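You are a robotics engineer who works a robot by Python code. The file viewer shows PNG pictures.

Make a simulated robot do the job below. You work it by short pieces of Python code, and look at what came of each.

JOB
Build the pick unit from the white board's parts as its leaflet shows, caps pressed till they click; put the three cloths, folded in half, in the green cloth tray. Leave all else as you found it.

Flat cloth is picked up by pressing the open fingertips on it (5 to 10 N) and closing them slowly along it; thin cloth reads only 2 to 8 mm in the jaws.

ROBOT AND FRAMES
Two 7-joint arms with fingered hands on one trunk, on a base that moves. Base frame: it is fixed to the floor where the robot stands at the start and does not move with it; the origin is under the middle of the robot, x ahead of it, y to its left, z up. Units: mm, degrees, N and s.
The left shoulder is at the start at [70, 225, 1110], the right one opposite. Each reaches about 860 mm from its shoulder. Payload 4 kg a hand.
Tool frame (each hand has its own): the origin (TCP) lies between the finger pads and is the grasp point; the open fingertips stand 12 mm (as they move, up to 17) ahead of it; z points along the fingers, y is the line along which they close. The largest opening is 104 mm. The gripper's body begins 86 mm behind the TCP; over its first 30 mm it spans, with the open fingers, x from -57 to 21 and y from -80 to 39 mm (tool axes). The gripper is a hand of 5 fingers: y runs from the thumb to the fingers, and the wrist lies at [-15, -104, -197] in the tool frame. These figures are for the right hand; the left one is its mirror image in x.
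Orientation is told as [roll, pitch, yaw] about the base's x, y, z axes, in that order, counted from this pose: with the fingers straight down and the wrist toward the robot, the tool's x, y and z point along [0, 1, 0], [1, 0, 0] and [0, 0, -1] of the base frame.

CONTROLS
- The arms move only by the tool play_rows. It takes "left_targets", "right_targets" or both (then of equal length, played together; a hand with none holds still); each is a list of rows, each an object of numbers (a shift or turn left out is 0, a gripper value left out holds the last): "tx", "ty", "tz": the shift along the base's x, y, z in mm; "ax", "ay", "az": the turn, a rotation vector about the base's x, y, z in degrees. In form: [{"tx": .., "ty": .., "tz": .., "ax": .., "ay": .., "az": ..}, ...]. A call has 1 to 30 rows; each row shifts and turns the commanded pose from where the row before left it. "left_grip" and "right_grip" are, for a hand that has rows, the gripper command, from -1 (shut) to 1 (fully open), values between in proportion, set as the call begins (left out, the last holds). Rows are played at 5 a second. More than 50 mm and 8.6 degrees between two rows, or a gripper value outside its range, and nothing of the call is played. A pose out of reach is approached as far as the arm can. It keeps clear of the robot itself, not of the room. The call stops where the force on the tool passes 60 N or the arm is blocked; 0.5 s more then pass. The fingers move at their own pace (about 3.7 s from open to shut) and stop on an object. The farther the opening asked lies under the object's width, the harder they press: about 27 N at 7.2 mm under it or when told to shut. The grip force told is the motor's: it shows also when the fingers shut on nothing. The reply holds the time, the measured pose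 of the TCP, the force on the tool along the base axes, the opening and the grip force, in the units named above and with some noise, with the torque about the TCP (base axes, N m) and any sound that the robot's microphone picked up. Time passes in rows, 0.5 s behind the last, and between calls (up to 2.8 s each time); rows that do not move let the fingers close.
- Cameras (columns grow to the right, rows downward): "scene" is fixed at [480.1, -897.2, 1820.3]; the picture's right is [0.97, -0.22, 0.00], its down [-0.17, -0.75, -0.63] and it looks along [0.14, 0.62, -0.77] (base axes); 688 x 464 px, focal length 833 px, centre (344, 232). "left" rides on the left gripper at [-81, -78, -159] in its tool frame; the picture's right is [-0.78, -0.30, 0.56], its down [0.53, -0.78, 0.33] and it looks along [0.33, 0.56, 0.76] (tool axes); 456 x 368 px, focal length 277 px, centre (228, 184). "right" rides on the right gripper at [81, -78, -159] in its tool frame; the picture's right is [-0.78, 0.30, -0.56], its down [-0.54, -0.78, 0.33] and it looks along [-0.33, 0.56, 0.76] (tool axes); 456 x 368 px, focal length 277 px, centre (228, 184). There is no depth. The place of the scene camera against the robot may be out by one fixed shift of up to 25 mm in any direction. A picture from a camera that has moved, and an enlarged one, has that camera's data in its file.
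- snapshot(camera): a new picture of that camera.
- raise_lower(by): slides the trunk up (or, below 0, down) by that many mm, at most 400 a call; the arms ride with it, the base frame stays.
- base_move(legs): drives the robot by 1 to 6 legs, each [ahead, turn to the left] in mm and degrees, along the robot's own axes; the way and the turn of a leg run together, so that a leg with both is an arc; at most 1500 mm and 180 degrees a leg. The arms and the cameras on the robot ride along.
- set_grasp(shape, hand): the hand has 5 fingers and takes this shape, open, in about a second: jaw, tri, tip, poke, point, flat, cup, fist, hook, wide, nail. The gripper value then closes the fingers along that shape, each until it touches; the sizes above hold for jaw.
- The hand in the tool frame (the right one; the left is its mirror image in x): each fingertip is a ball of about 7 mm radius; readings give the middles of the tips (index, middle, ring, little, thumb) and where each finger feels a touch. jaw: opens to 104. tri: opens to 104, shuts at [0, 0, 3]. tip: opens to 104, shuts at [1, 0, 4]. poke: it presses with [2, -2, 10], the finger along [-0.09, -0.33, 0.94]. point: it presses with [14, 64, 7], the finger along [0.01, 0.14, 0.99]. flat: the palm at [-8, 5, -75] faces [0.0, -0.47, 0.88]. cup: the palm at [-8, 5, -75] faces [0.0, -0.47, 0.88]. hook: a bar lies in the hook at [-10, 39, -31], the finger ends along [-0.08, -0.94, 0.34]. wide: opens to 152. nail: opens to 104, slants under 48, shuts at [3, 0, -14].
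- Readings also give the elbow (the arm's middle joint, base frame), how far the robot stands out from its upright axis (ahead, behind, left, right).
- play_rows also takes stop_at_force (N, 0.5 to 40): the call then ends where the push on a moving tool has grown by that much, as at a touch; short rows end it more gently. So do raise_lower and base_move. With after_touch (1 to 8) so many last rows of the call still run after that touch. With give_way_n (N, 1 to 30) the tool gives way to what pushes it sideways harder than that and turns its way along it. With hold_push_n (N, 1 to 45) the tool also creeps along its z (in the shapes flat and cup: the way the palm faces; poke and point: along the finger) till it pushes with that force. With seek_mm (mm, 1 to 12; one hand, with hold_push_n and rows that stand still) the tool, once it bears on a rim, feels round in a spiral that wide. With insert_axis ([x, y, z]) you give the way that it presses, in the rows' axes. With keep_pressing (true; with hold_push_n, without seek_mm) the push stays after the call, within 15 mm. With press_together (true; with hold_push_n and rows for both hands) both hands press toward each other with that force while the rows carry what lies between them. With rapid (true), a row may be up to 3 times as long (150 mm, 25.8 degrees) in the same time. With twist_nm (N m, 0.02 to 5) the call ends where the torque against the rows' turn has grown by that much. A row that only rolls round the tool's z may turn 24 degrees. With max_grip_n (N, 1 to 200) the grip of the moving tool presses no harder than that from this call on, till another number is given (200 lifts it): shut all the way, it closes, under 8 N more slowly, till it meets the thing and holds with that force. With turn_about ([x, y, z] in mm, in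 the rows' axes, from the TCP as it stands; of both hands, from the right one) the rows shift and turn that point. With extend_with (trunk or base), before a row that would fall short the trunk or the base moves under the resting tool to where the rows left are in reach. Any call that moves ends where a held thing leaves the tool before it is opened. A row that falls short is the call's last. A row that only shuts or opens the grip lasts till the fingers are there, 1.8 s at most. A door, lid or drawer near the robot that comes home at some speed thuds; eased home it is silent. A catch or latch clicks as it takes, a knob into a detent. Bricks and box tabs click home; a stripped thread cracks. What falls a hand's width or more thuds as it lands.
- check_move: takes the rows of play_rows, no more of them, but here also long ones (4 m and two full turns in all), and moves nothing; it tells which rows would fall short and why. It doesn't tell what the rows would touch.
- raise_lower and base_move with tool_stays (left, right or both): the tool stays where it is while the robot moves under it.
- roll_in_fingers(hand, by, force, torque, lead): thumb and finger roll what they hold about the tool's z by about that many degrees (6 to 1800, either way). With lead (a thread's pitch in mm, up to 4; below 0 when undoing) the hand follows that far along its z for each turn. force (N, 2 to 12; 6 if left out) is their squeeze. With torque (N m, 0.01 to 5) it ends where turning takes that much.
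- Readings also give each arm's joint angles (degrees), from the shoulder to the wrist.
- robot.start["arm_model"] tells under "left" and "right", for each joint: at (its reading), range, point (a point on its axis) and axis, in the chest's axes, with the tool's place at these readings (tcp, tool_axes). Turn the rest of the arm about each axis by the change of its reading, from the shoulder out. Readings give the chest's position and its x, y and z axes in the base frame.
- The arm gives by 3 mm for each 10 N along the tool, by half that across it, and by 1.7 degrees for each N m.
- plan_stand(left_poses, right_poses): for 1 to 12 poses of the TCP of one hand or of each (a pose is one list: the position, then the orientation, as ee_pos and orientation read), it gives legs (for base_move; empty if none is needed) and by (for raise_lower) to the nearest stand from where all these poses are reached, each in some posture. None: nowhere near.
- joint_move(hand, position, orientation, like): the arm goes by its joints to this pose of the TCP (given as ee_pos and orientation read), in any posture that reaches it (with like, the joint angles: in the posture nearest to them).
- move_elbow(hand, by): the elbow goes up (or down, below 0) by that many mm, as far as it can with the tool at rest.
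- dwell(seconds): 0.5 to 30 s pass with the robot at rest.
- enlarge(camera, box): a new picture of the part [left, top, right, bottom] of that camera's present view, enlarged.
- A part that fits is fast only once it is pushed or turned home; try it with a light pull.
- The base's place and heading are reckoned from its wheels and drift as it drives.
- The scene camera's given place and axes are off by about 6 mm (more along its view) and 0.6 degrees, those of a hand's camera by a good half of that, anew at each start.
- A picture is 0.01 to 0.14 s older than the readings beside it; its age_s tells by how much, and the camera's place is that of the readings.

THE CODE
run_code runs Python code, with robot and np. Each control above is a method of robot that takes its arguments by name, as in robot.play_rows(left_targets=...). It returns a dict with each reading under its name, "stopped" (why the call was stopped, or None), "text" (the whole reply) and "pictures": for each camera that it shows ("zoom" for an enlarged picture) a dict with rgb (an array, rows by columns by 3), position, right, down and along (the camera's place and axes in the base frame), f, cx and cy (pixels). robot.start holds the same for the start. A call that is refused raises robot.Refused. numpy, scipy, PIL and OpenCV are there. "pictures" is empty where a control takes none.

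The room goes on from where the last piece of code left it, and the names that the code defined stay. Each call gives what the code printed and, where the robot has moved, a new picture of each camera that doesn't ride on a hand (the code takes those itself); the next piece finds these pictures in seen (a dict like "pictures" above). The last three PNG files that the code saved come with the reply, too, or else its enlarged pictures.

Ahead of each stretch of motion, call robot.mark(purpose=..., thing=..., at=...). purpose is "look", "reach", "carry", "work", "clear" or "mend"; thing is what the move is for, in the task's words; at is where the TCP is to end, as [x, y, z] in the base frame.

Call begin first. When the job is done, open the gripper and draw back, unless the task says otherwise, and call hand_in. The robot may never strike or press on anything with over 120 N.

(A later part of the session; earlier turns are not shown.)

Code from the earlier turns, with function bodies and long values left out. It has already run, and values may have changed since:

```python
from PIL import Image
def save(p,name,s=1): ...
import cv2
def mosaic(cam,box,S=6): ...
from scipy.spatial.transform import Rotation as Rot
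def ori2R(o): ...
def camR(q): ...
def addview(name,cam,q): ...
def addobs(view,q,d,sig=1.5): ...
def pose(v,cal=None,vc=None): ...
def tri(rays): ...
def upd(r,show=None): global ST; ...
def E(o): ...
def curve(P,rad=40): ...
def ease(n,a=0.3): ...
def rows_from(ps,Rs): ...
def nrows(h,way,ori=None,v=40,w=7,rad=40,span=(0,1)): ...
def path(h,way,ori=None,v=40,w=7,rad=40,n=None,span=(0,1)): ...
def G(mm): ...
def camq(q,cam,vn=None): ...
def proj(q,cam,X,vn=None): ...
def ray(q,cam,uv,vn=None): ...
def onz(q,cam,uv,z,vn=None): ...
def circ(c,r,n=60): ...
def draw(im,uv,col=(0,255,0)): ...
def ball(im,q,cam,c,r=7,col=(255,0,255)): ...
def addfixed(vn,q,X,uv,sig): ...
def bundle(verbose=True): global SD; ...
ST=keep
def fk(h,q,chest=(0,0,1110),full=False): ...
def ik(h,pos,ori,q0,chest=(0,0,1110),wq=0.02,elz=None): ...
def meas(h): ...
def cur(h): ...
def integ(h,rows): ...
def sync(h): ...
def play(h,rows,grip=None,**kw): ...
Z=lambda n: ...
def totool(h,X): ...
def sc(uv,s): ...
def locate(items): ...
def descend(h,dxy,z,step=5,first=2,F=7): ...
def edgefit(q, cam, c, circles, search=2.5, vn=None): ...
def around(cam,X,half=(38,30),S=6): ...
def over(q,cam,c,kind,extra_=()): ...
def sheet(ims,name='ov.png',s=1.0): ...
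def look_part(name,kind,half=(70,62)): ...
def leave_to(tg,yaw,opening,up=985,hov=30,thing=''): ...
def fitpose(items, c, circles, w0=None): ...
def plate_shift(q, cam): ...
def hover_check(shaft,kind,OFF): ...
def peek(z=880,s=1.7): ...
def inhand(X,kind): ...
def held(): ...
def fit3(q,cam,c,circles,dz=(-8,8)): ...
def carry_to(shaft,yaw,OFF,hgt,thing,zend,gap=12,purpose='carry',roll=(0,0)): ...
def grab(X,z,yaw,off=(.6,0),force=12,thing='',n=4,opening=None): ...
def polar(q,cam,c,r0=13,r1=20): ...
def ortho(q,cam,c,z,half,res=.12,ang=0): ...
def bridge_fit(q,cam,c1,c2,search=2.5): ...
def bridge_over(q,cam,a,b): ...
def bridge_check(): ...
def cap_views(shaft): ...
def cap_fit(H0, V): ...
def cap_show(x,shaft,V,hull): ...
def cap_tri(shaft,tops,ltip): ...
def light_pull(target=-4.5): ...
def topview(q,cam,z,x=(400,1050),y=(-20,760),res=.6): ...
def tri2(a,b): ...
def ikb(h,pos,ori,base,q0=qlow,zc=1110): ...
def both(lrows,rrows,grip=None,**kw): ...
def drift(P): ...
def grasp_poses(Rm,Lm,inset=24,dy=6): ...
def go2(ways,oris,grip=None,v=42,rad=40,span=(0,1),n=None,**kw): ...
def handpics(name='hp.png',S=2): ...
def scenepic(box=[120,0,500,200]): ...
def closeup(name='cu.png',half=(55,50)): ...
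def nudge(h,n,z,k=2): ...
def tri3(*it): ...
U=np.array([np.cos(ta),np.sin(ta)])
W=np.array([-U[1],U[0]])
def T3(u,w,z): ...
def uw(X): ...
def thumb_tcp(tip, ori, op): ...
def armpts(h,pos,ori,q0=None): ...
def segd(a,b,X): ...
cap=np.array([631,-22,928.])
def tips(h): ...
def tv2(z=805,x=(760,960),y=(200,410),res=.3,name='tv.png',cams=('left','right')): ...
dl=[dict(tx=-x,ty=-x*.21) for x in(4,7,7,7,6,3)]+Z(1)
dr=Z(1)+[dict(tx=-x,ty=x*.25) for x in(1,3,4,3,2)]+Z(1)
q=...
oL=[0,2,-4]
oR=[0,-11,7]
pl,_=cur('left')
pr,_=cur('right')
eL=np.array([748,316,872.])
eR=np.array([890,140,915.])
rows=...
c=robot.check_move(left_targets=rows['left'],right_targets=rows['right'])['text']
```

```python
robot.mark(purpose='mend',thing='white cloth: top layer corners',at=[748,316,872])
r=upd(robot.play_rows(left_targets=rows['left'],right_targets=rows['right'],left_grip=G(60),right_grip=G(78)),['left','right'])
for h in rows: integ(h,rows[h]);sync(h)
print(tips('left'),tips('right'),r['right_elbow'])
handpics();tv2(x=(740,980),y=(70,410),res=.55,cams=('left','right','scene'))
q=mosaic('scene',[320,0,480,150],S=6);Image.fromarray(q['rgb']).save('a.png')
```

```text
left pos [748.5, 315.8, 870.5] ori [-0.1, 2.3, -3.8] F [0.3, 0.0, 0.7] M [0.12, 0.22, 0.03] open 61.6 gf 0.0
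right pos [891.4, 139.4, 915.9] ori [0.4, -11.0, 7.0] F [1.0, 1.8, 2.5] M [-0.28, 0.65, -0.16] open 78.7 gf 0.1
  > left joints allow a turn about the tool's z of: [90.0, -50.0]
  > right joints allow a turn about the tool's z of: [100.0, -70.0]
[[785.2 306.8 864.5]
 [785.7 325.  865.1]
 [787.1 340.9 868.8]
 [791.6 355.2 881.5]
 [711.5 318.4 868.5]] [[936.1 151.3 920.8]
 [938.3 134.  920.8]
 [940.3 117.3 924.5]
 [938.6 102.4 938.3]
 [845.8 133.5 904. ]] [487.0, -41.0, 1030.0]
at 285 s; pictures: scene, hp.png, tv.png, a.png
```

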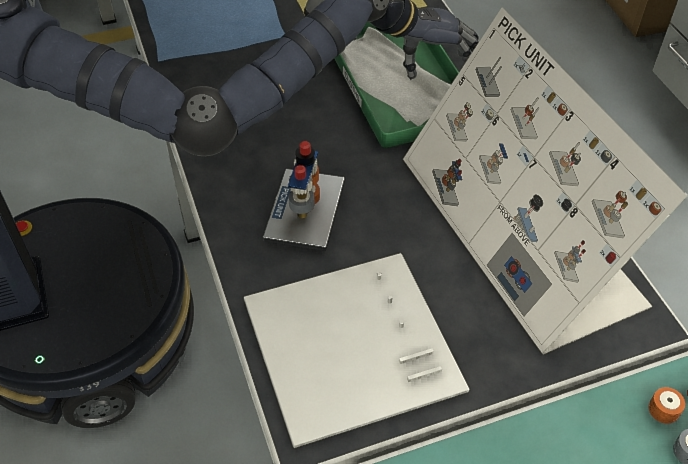

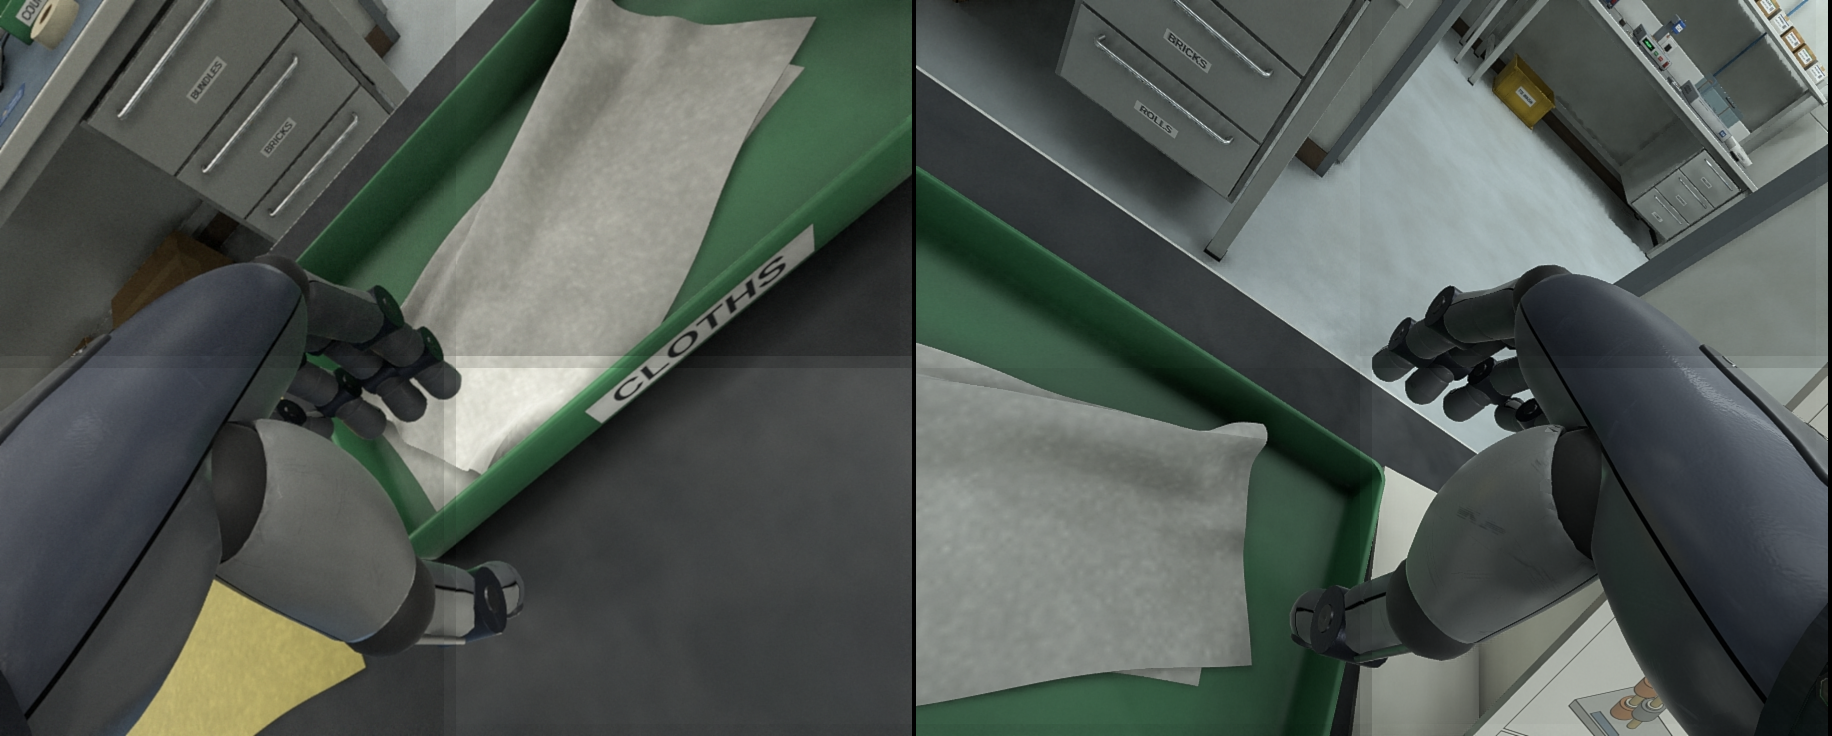

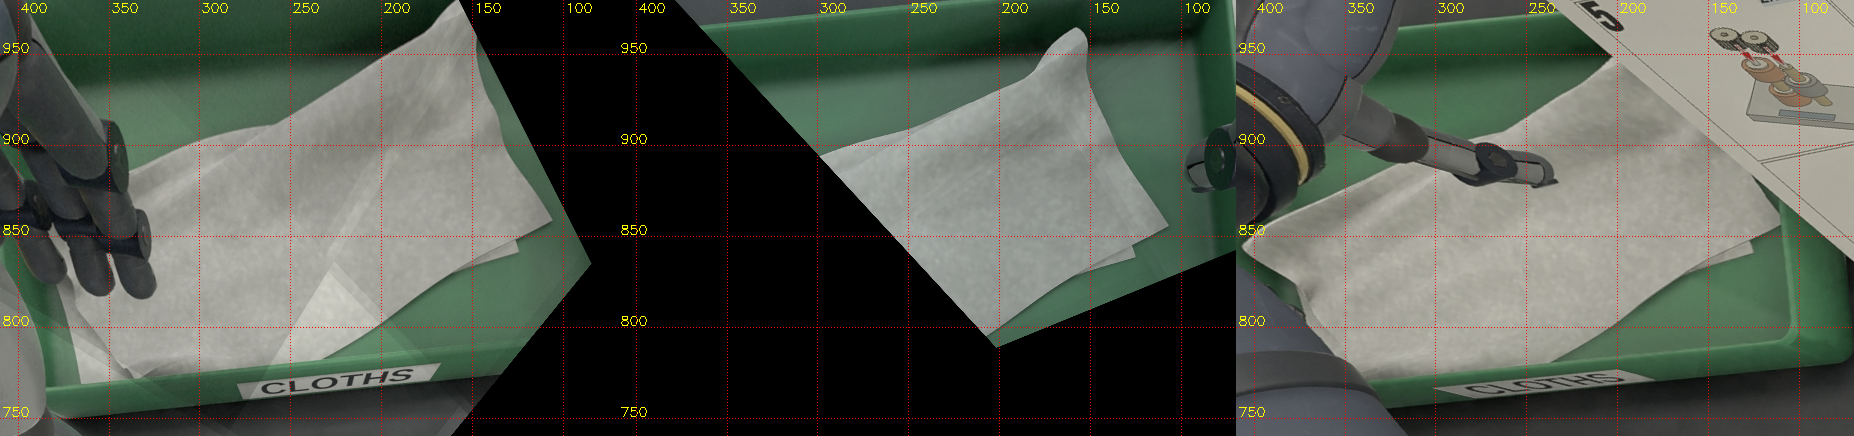

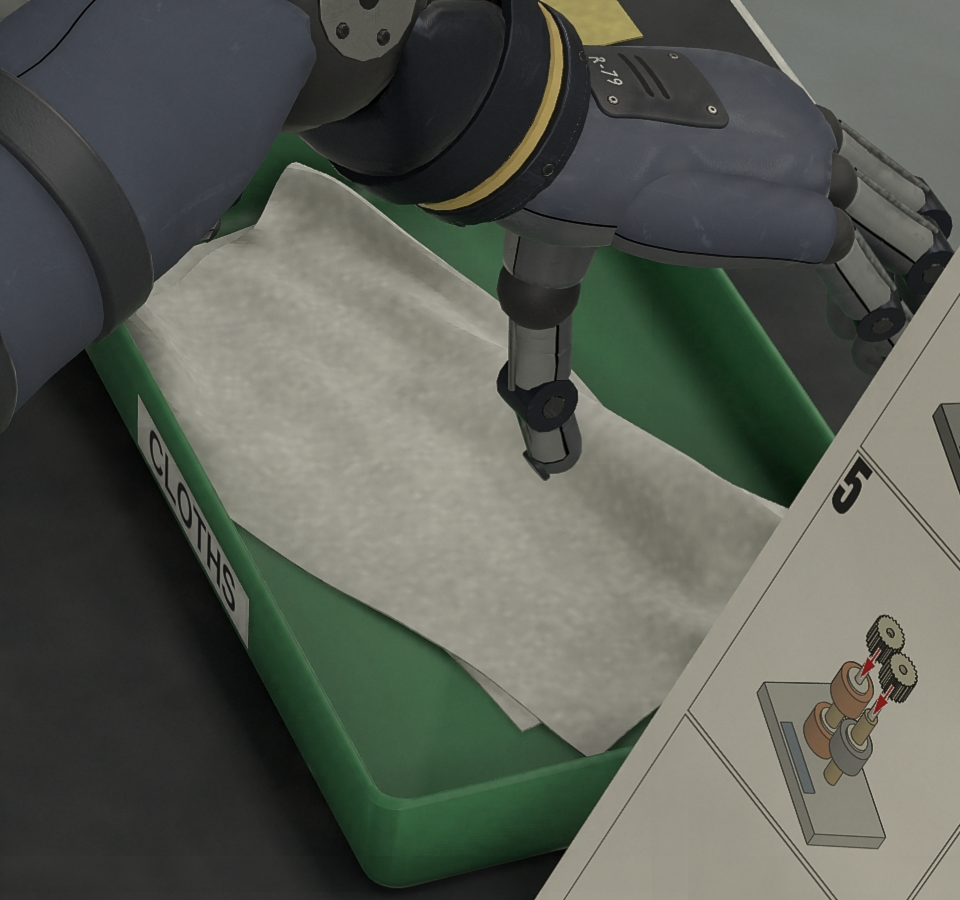

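```python
q=mosaic('left',[160,140,340,290],S=6);Image.fromarray((255*(q['rgb']/255.)**1.1).astype(np.uint8)).save('a.png')
q2=mosaic('scene',[325,5,425,100],S=6);Image.fromarray(cv2.resize(q2['rgb'],None,fx=1.6,fy=1.6,interpolation=cv2.INTER_CUBIC)).save('b.png')
tv2(z=834,x=(730,1000),y=(60,420),res=.55,cams=('left','right','scene'))
```

```text
at 285 s; pictures: a.png, b.png, tv.png
```

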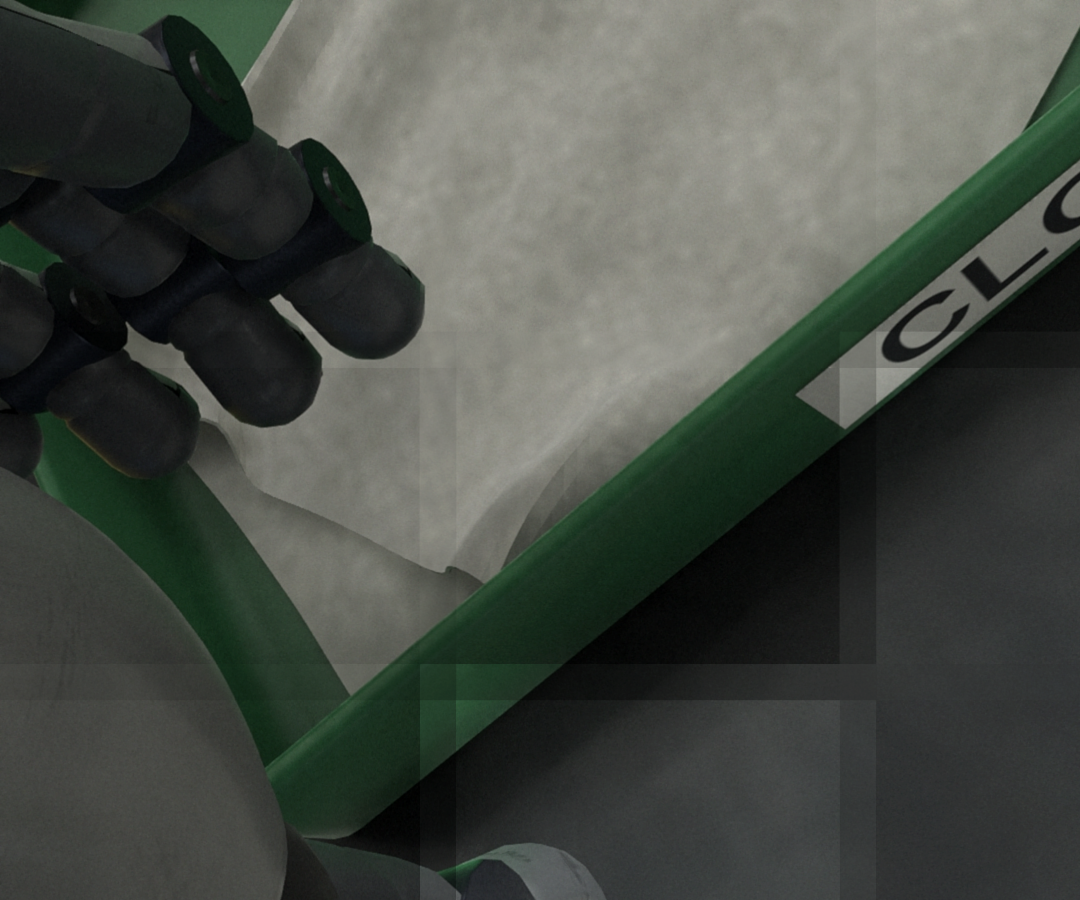

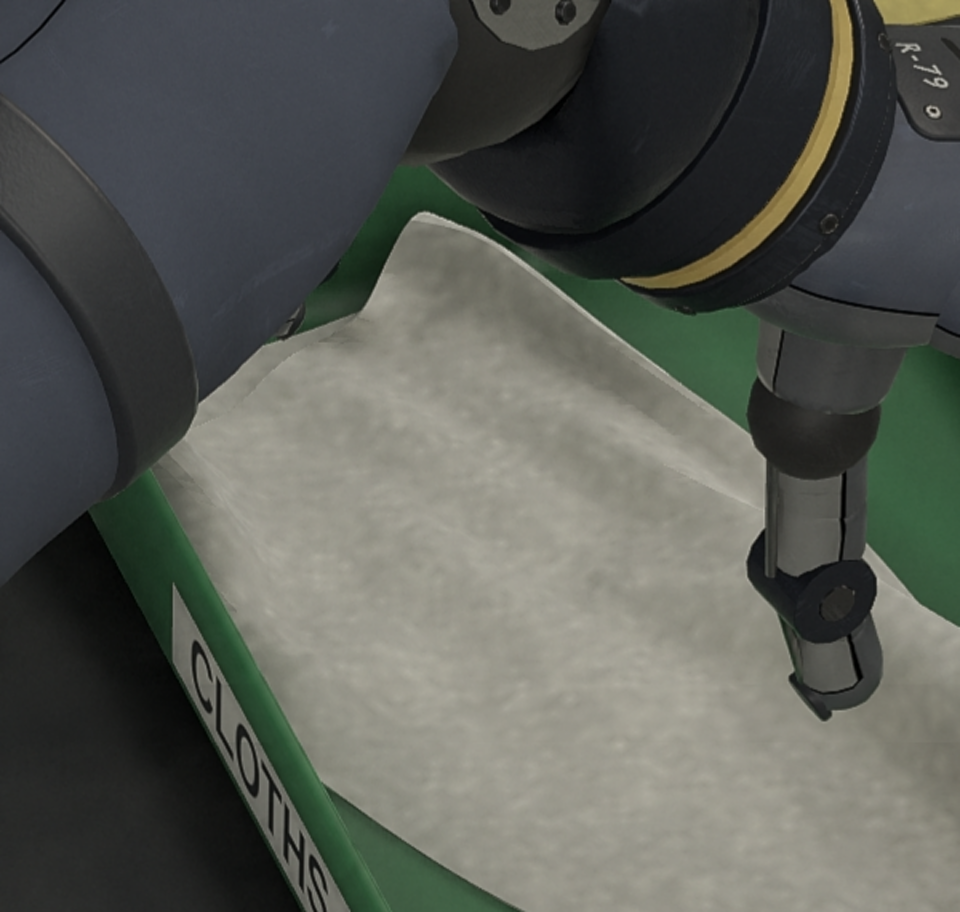

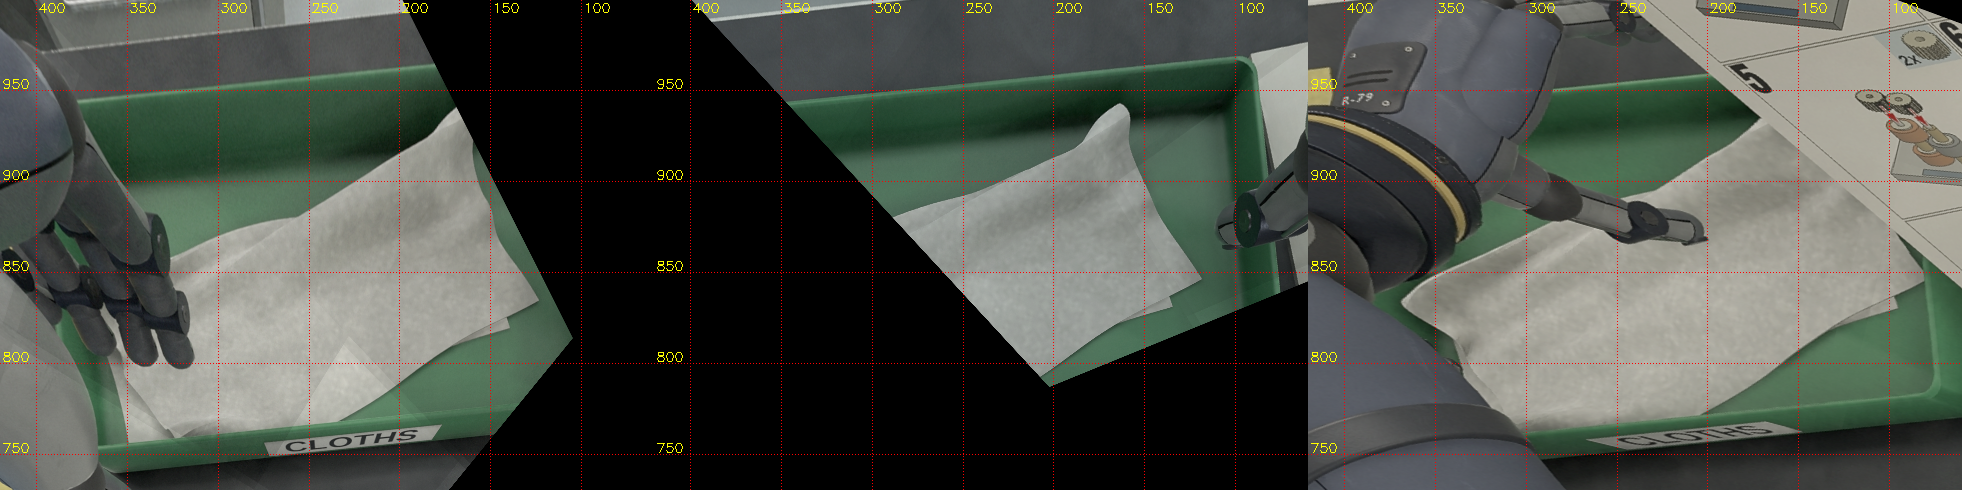

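```python
TC=np.array([856.5,234.])
oL=[0,-25,-8];oR=[0,-14,9];opL=61;opR=50
tL=np.array([794,335,816.5]);tR=np.array([856,127,816.])
pL=thumb_tcp(tL,oL,opL);pR=thumb_tcp(tR,oR,opR);print(pL,pR)
for d in([0,0,0],[-25,6,0]):
    q,e,P=armpts('right',pR+d,oR);print('axis-to-cap',segd(P[3],P[5],cap).round())
rows={'left':path('left',[pL+[-8,0,62],pL],oL,n=11,span=(0,.7),rad=30),'right':path('right',[pR+[0,2,50],pR],oR,n=11,span=(0,.7))}
c=robot.check_move(left_targets=rows['left']+[dict(tx=34,ty=3)]*2,right_targets=rows['right']+[dict(tx=-12,ty=3)]*2)['text'];print(c)
# thumb path over the rim
p,qq=cur('left')
for r_ in rows['left']:
    p=p+[r_.get(k,0) for k in('tx','ty','tz')];qq=Rot.from_rotvec([r_.get(k,0) for k in('ax','ay','az')],degrees=True)*qq
    t=p+qq.as_matrix()@np.array([-38.2,0,-3.5]);print(uw(t),t[2].round())
```

```text
[826.82 330.39 835.82] [886.5  131.83 827.31]
axis-to-cap 81.0
axis-to-cap 84.0
every row is in reach
left fingertips at the last pose, as now bent (base frame): [[929.0, 326.0, 848.0], [931.0, 343.0, 848.0], [932.0, 360.0, 852.0], [932.0, 374.0, 864.0], [862.0, 342.0, 817.0]]
right fingertips at the last pose, as now bent (base frame): [[907.0, 150.0, 835.0], [910.0, 133.0, 835.0], [913.0, 117.0, 839.0], [911.0, 102.0, 853.0], [819.0, 130.0, 814.0]]
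[-133.8  100.2] 869.0
[-126.7  101. ] 870.0
[-114.9  102.4] 872.0
[-99.2 104.1] 874.0
[-82.9 105.8] 876.0
[-66.  107.3] 871.0
[-56.3 107.8] 854.0
[-53.9 107.6] 838.0
[-52.3 107.4] 826.0
[-51.4 107.3] 819.0
[-51.  107.2] 816.0
at 285 s; pictures: scene
```

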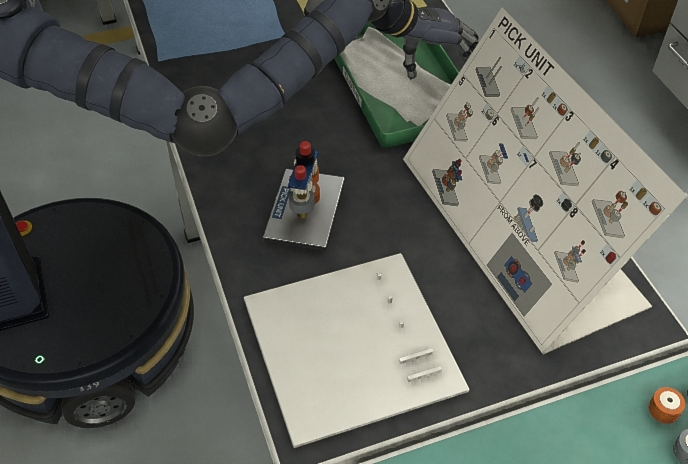

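```python
robot.mark(purpose='mend',thing='white cloth: slide it square in the tray',at=[895,336,833])
r=upd(robot.play_rows(left_targets=rows['left'],right_targets=rows['right'],right_grip=G(opR)),['left','right'])
for h in rows: integ(h,rows[h]);sync(h)
print(tips('left')[4],tips('right')[4])
dl=[dict(tx=x,ty=x*.15) for x in(3,7,9,9,7,3)]
dr=[dict(tx=-x,ty=x*.1) for x in(1,2,3,3,2,1)]
r=both(Z(4)+dl,Z(4)+dr,hold_push_n=4)
print(tips('left')[4],tips('right')[4])
handpics();tv2(x=(740,980),y=(70,410),res=.55,cams=('left','right','scene'))
```

```text
left pos [826.9, 331.2, 836.0] ori [0.0, -25.0, -7.9] F [-0.1, -0.4, -0.5] M [-0.19, 0.09, -0.08] open 61.6 gf 0.1
right pos [887.0, 131.3, 827.6] ori [0.2, -14.1, 8.8] F [-1.6, 1.7, 1.8] M [-0.32, 0.08, -0.28] open 50.5 gf 0.0
  > left joints allow a turn about the tool's z of: [40.0, -60.0]
  > right joints allow a turn about the tool's z of: [100.0, -70.0]
[795.2 335.7 817.2] [856.  125.7 817.8]
left pos [866.2, 336.5, 833.3] ori [0.0, -24.9, -8.0] F [0.2, 0.0, 1.3] M [-0.03, 0.26, -0.15] open 61.2 gf 0.1
right pos [876.9, 133.0, 824.4] ori [0.3, -14.2, 8.8] F [1.6, 0.0, 4.0] M [-0.16, 0.25, 0.1] open 49.4 gf 0.0
  > left joints allow a turn about the tool's z of: [30.0, -50.0]
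  > right joints allow a turn about the tool's z of: [110.0, -70.0]
[834.4 341.1 814.5] [847.9 128.8 814.5]
at 290 s; pictures: scene, hp.png, tv.png
```

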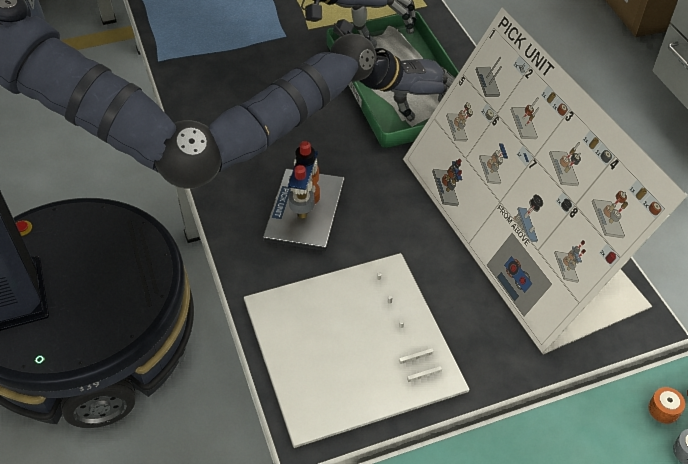

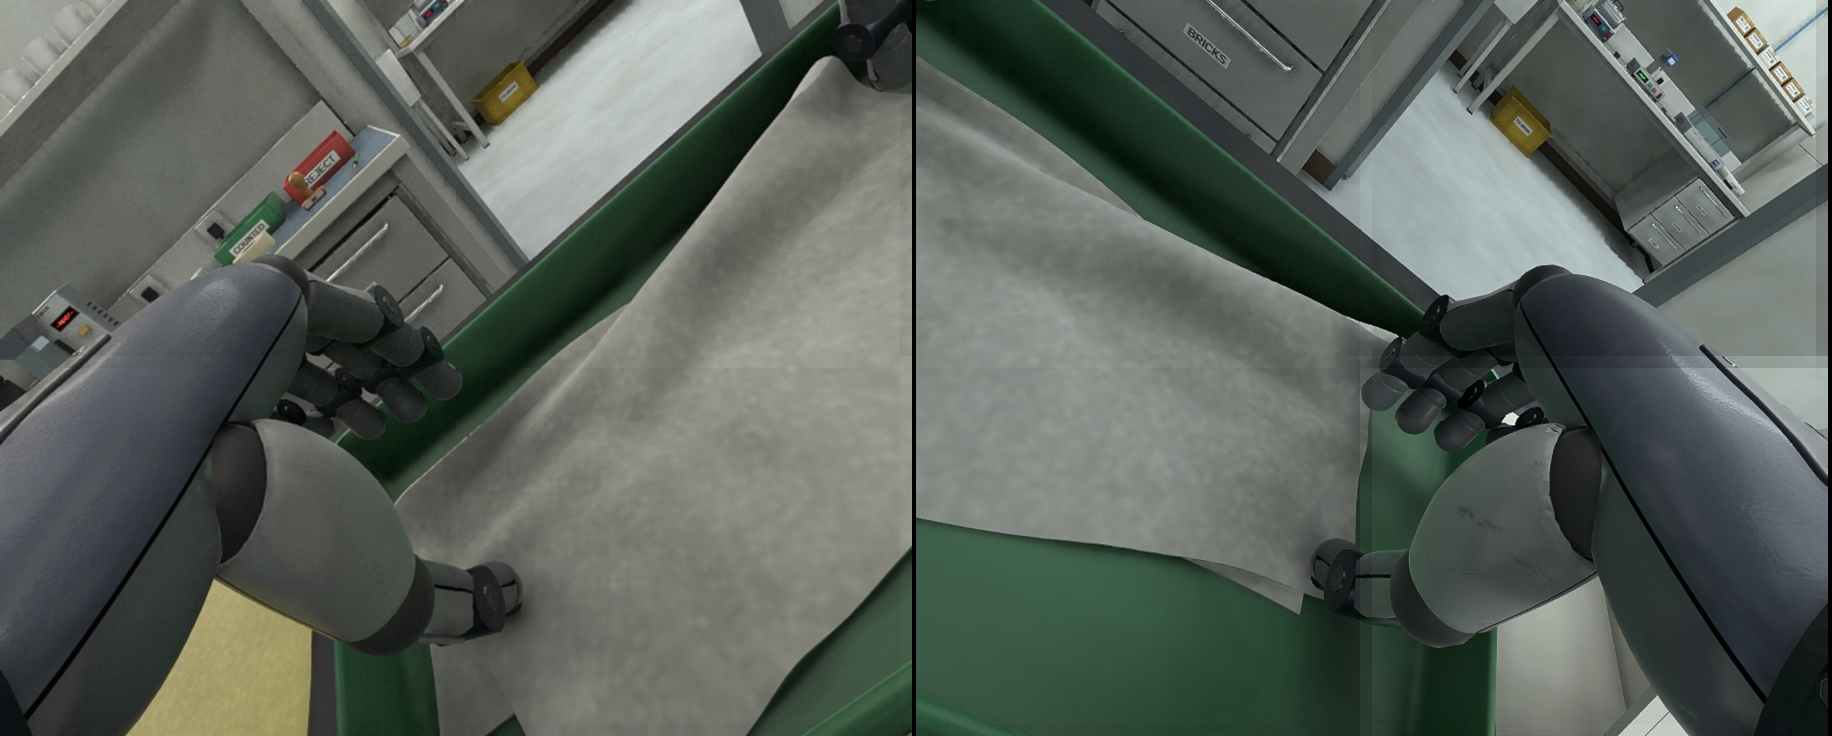

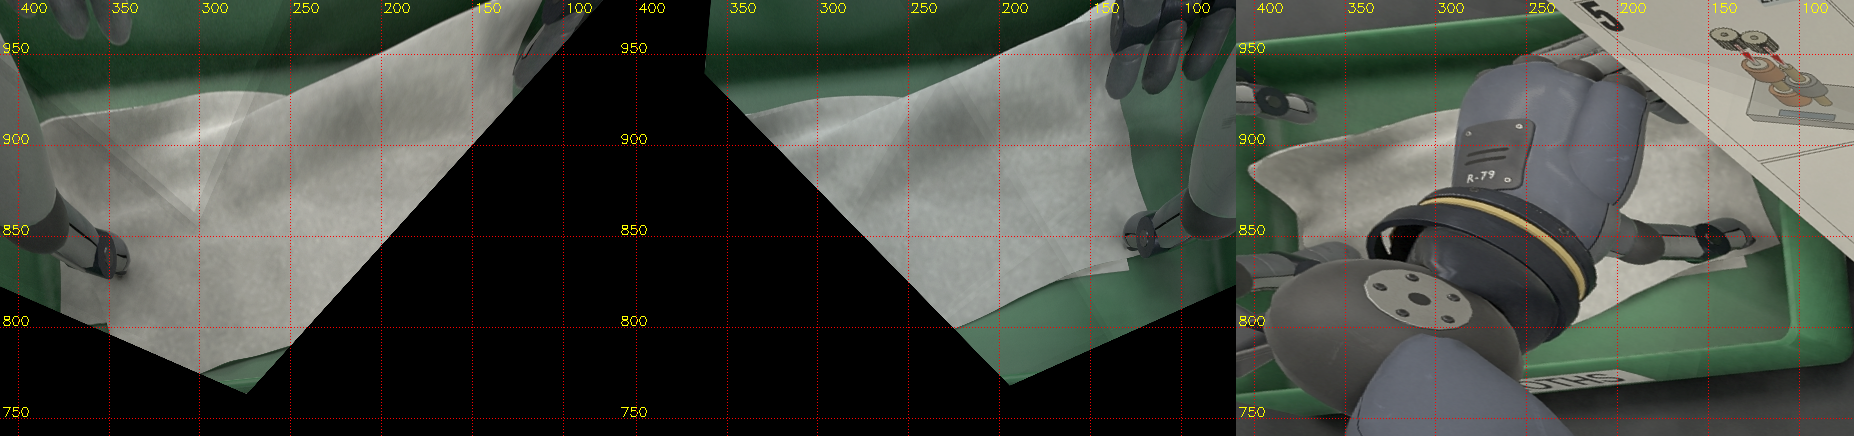

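```python
k=np.array([1,2,3,2,1])/9
dL=U*18+W*(-9);dR=U*(-2)+W*(-6)
r=both([dict(tx=float(dL[0]*x),ty=float(dL[1]*x)) for x in k],[dict(tx=float(dR[0]*x),ty=float(dR[1]*x)) for x in k],hold_push_n=4)
print(tips('left')[4],tips('right')[4])
# lift straight, opening unchanged
robot.mark(purpose='mend',thing='white cloth: top layer corner',at=[810,335,880])
r=both([dict(tz=z) for z in(6,10,12,8)],[dict(tz=z) for z in(6,10,12,8)])
handpics();tv2(x=(740,980),y=(70,410),res=.55,cams=('left','right','scene'))
```

```text
left pos [885.4, 329.8, 833.3] ori [0.0, -24.9, -8.0] F [-0.1, 0.2, 2.8] M [-0.02, 0.14, -0.21] open 61.6 gf 0.1
right pos [875.3, 127.0, 824.7] ori [0.3, -14.1, 8.7] F [-0.1, 1.6, 3.0] M [-0.16, 0.07, -0.12] open 51.7 gf 0.0
  > left joints allow a turn about the tool's z of: [30.0, -40.0]
  > right joints allow a turn about the tool's z of: [110.0, -70.0]
[853.6 334.4 814.5] [843.5 121.4 813.7]
left pos [886.7, 329.6, 867.3] ori [0.1, -25.0, -7.9] F [1.1, 0.3, -0.5] M [-0.13, 0.1, -0.17] open 61.2 gf 0.2
right pos [876.0, 126.4, 857.5] ori [0.2, -14.1, 8.7] F [0.0, 1.3, 0.0] M [-0.2, 0.06, -0.19] open 50.5 gf 0.0
  > left joints allow a turn about the tool's z of: [30.0, -40.0]
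  > right joints allow a turn about the tool's z of: [110.0, -80.0]
at 293 s; pictures: scene, hp.png, tv.png
```

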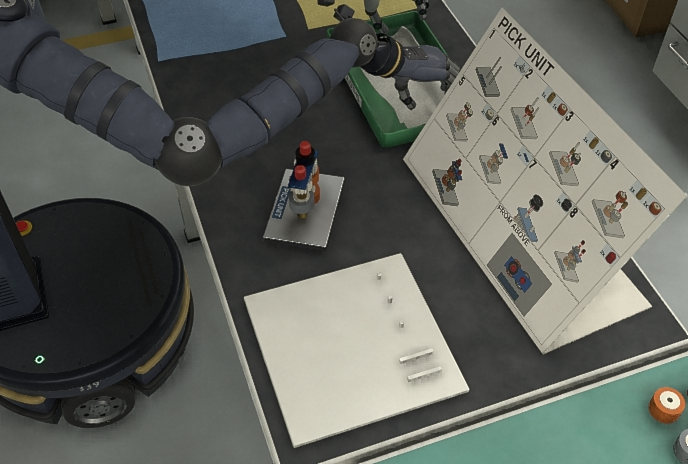

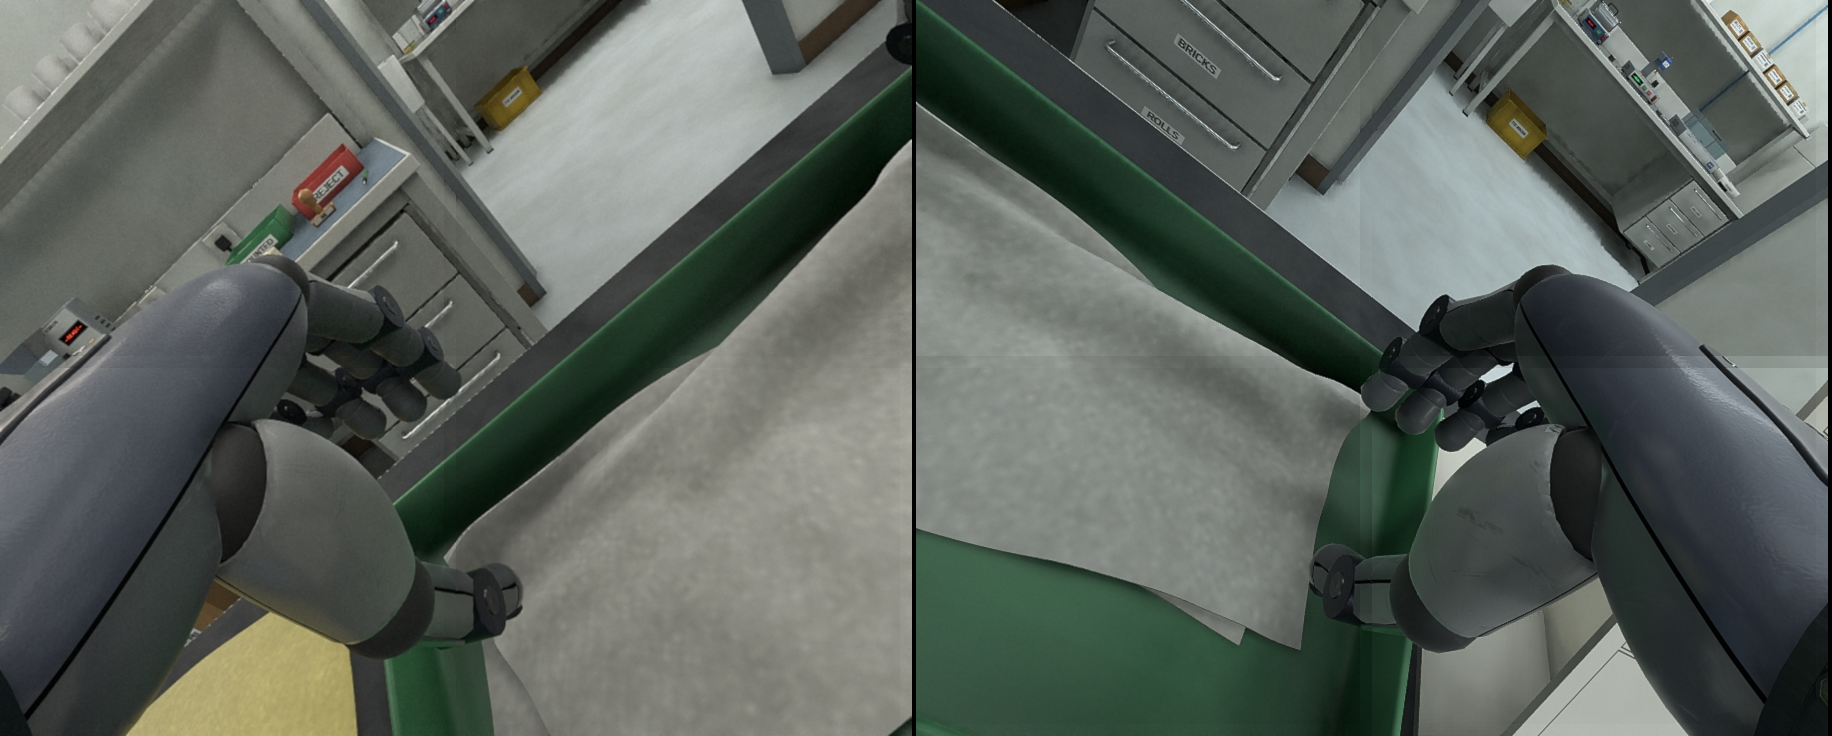

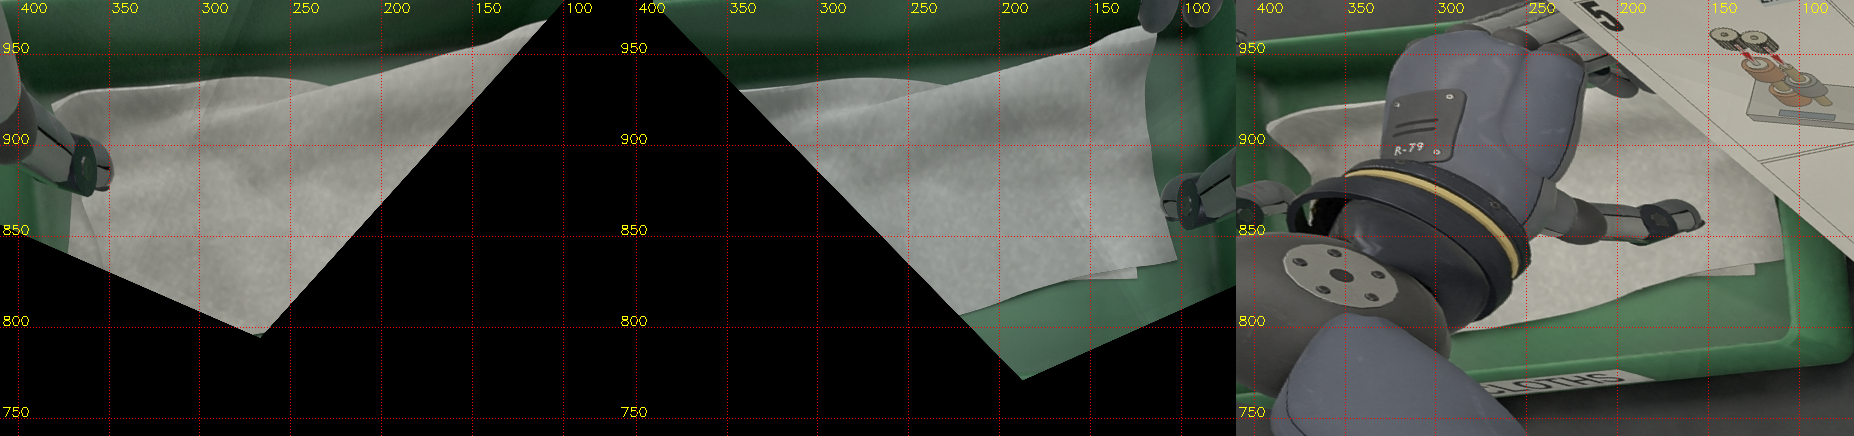

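```python
oL=[0,-2,-4];oR=[0,-4,12]
eL=np.array([803,330,872.]);eR=np.array([875,140,965.])
pl,_=cur('left')
rows={'left':path('left',[(pl+eL)/2+[0,0,8],eL],oL,n=8),'right':path('right',[eR],oR,n=8)}
c=robot.check_move(left_targets=rows['left'],right_targets=rows['right'])['text'];assert c.startswith('every row'),c
r=upd(robot.play_rows(left_targets=rows['left'],right_targets=rows['right'],left_grip=G(36)),['left','right'])
for h in rows: integ(h,rows[h]);sync(h)
handpics();tv2(x=(740,980),y=(70,410),res=.55,cams=('left','right','scene'))
q=mosaic('scene',[320,0,480,150],S=6);Image.fromarray(q['rgb']).save('a.png')
```

```text
left pos [802.0, 329.7, 871.8] ori [-0.1, -2.0, -4.3] F [1.3, -0.7, 1.4] M [0.23, 0.37, -0.05] open 35.3 gf 0.1
right pos [874.9, 139.9, 965.7] ori [0.3, -4.2, 11.9] F [-0.2, 0.1, 0.6] M [0.01, -0.02, 0.01] open 50.5 gf 0.1
  > left joints allow a turn about the tool's z of: [70.0, -40.0]
  > right joints allow a turn about the tool's z of: [100.0, -60.0]
at 295 s; pictures: scene, hp.png, tv.png, a.png
```

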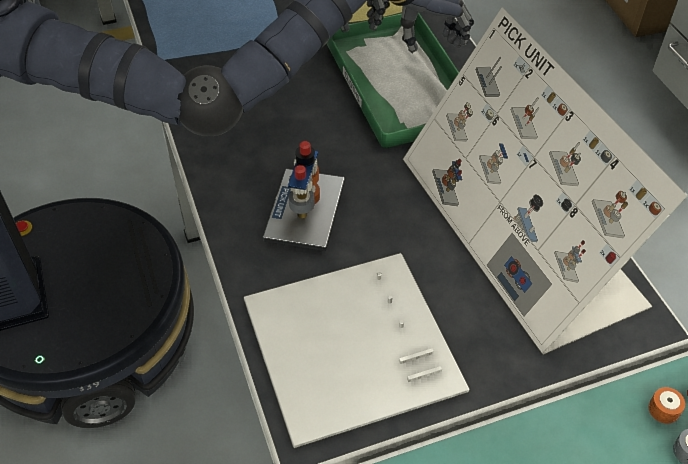

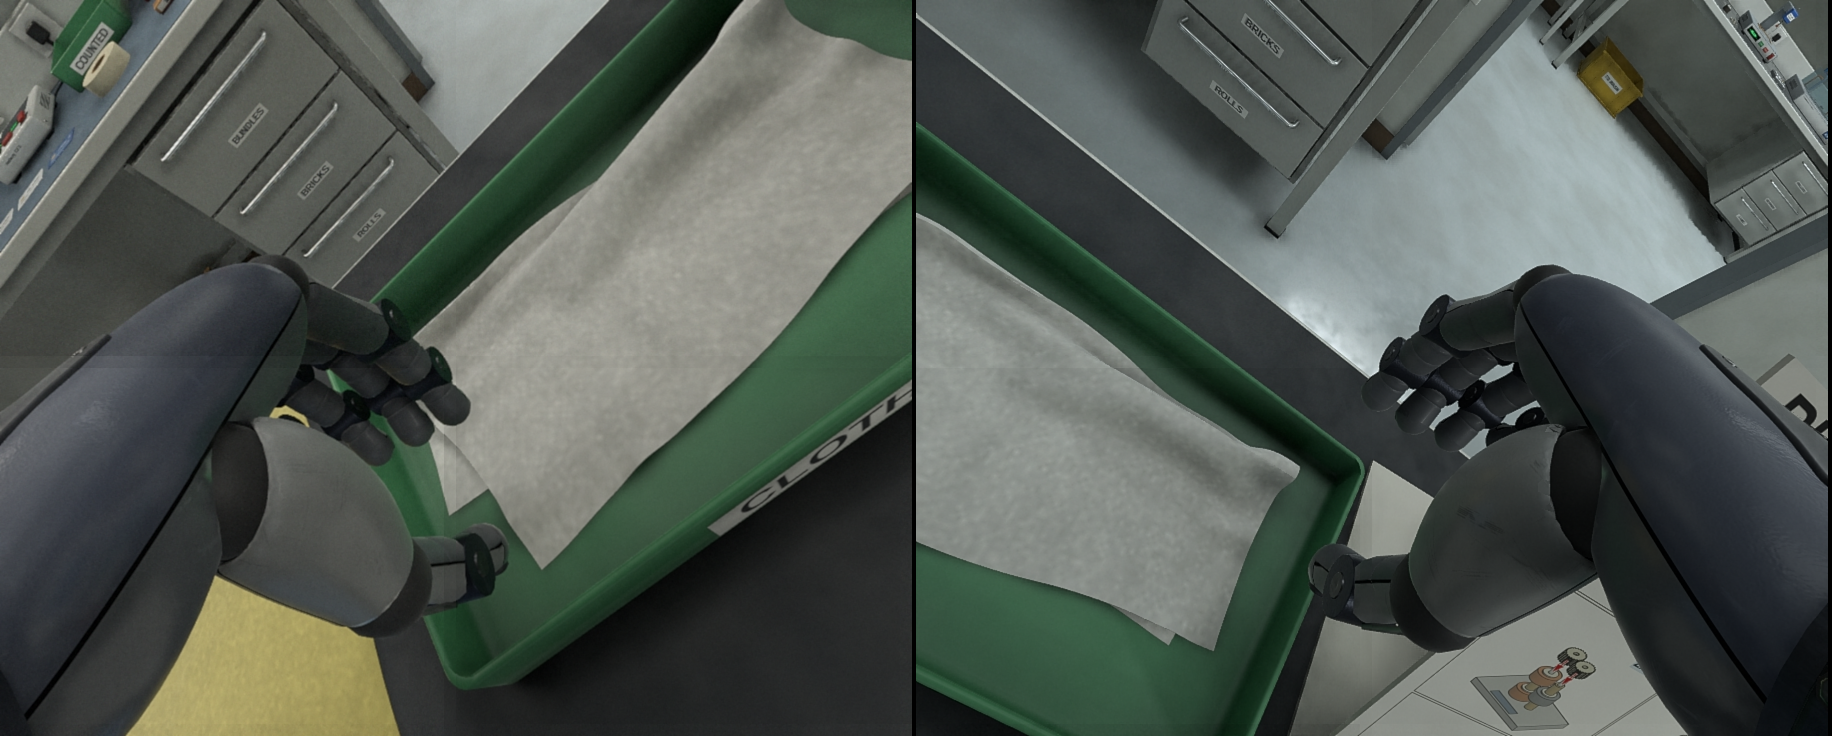

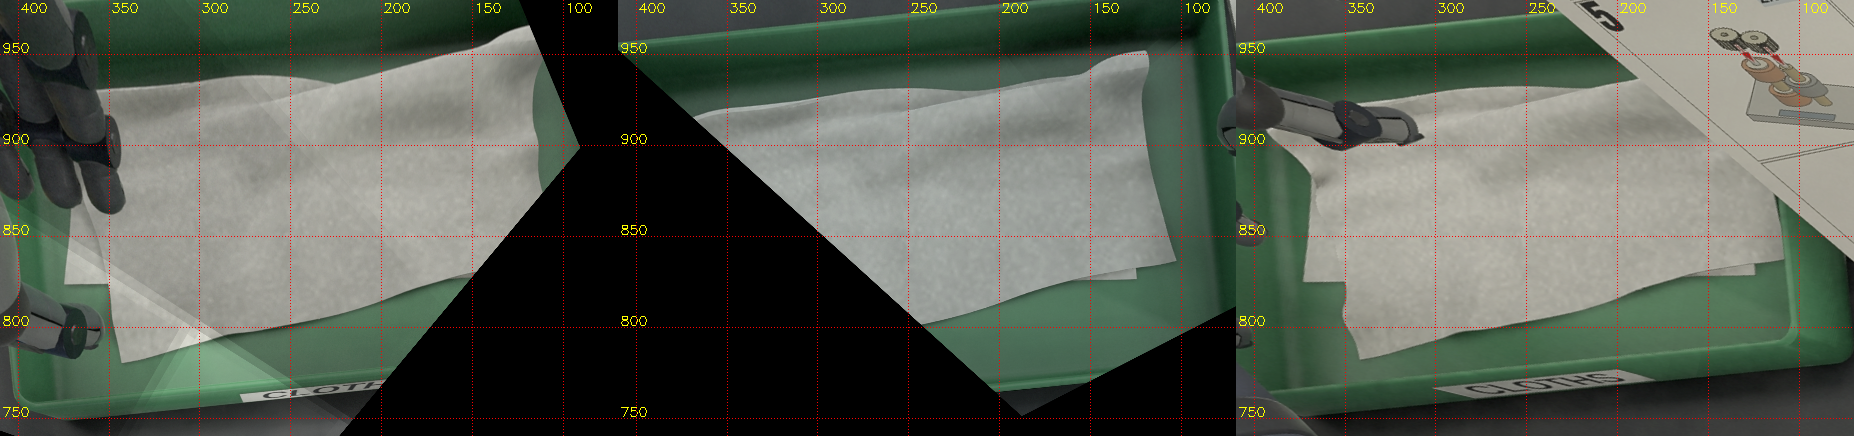

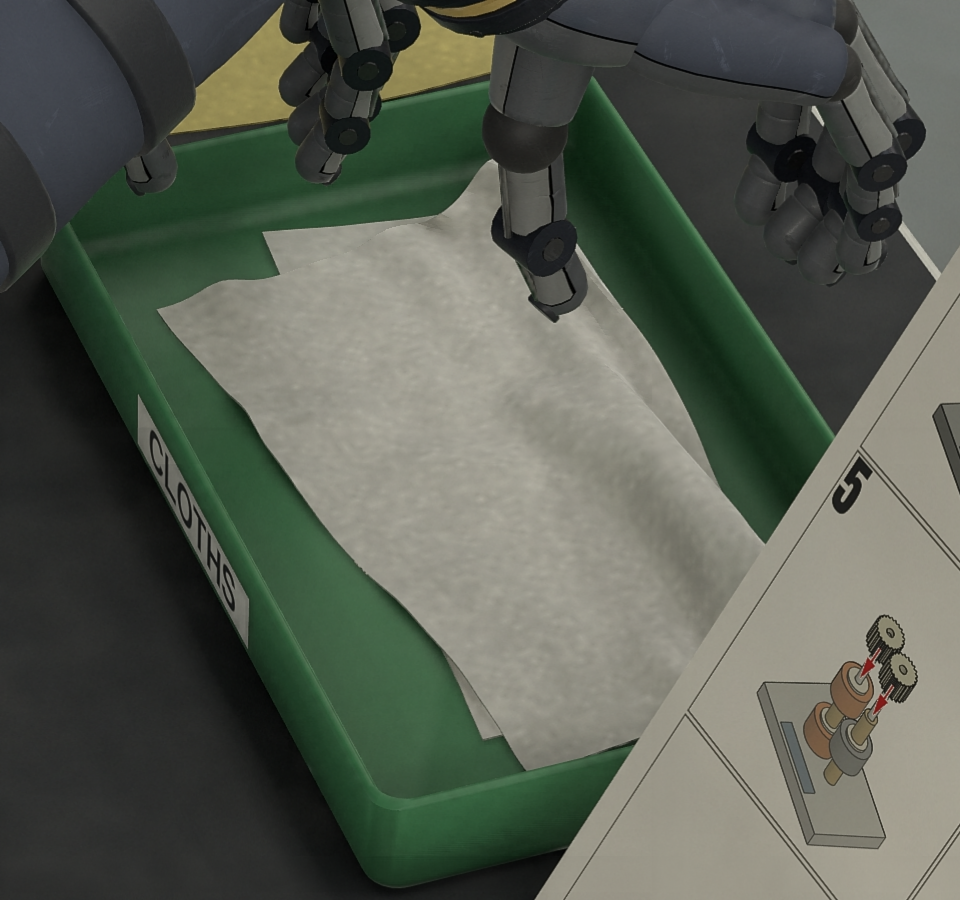

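```python
robot.mark(purpose='mend',thing='white cloth: pinch the top layer corner',at=[813,329.5,816])
rows=path('left',[[813.5,329.5,850],[813.5,329.5,820]],[0,-2,-8],n=6,span=(0,.6))
r=play('left',rows)
print(tips('left'))
r=play('left',Z(6),hold_push_n=9)
print(tips('left'))
a=around('left',np.array(ST['left_ee_pos']),(55,50))['rgb'];s1=around('scene',np.array(ST['left_ee_pos']),(45,50))['rgb']
r=play('left',Z(8),-1,hold_push_n=8)
print(tips('left'))
sheet([a,s1],'a.png')
sheet([around('left',np.array(ST['left_ee_pos']),(55,50))['rgb'],around('scene',np.array(ST['left_ee_pos']),(45,50))['rgb']],'b.png')
```

```text
left pos [814.1, 329.7, 819.1] ori [0.0, -1.9, -7.8] F [-0.1, -2.0, 0.8] M [0.2, 0.16, 0.11] open 35.3 gf 0.0
  > left joints allow a turn about the tool's z of: [60.0, -40.0]
[[837.6 319.6 815.3]
 [840.8 337.1 817.2]
 [842.6 353.9 819.6]
 [846.8 368.  832.1]
 [788.5 332.7 814.8]]
left pos [814.1, 328.8, 816.7] ori [0.0, -1.8, -7.8] F [-0.3, -0.3, 8.5] M [0.11, 0.31, 0.06] open 37.2 gf 0.1
  > left_mean force: [-0.38, -0.65, 6.26]
  > left_touch: [-, -, -, -, [-3.4, -28.6, 11.5]]
  > right_mean force: [0.76, 0.39, 1.61]
  > left joints allow a turn about the tool's z of: [60.0, -40.0]
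[[837.6 318.7 812.9]
 [840.8 336.2 814.8]
 [842.6 353.  817.2]
 [846.8 367.1 829.7]
 [788.9 333.6 812.9]]
left pos [814.5, 329.0, 817.2] ori [0.1, -2.3, -7.9] F [4.7, -10.4, 6.7] M [0.47, 0.21, 0.15] open 0.0 gf 27.3
  > left_mean force: [0.33, -1.14, 6.95]
  > right_mean force: [0.82, 0.33, 1.28]
  > left joints allow a turn about the tool's z of: [60.0, -40.0]
[[818.7 321.3 812.5]
 [817.5 341.8 812.8]
 [817.5 356.5 816.8]
 [821.1 371.  830. ]
 [812.9 330.  814.7]]
at 305 s; pictures: scene, a.png, b.png
```

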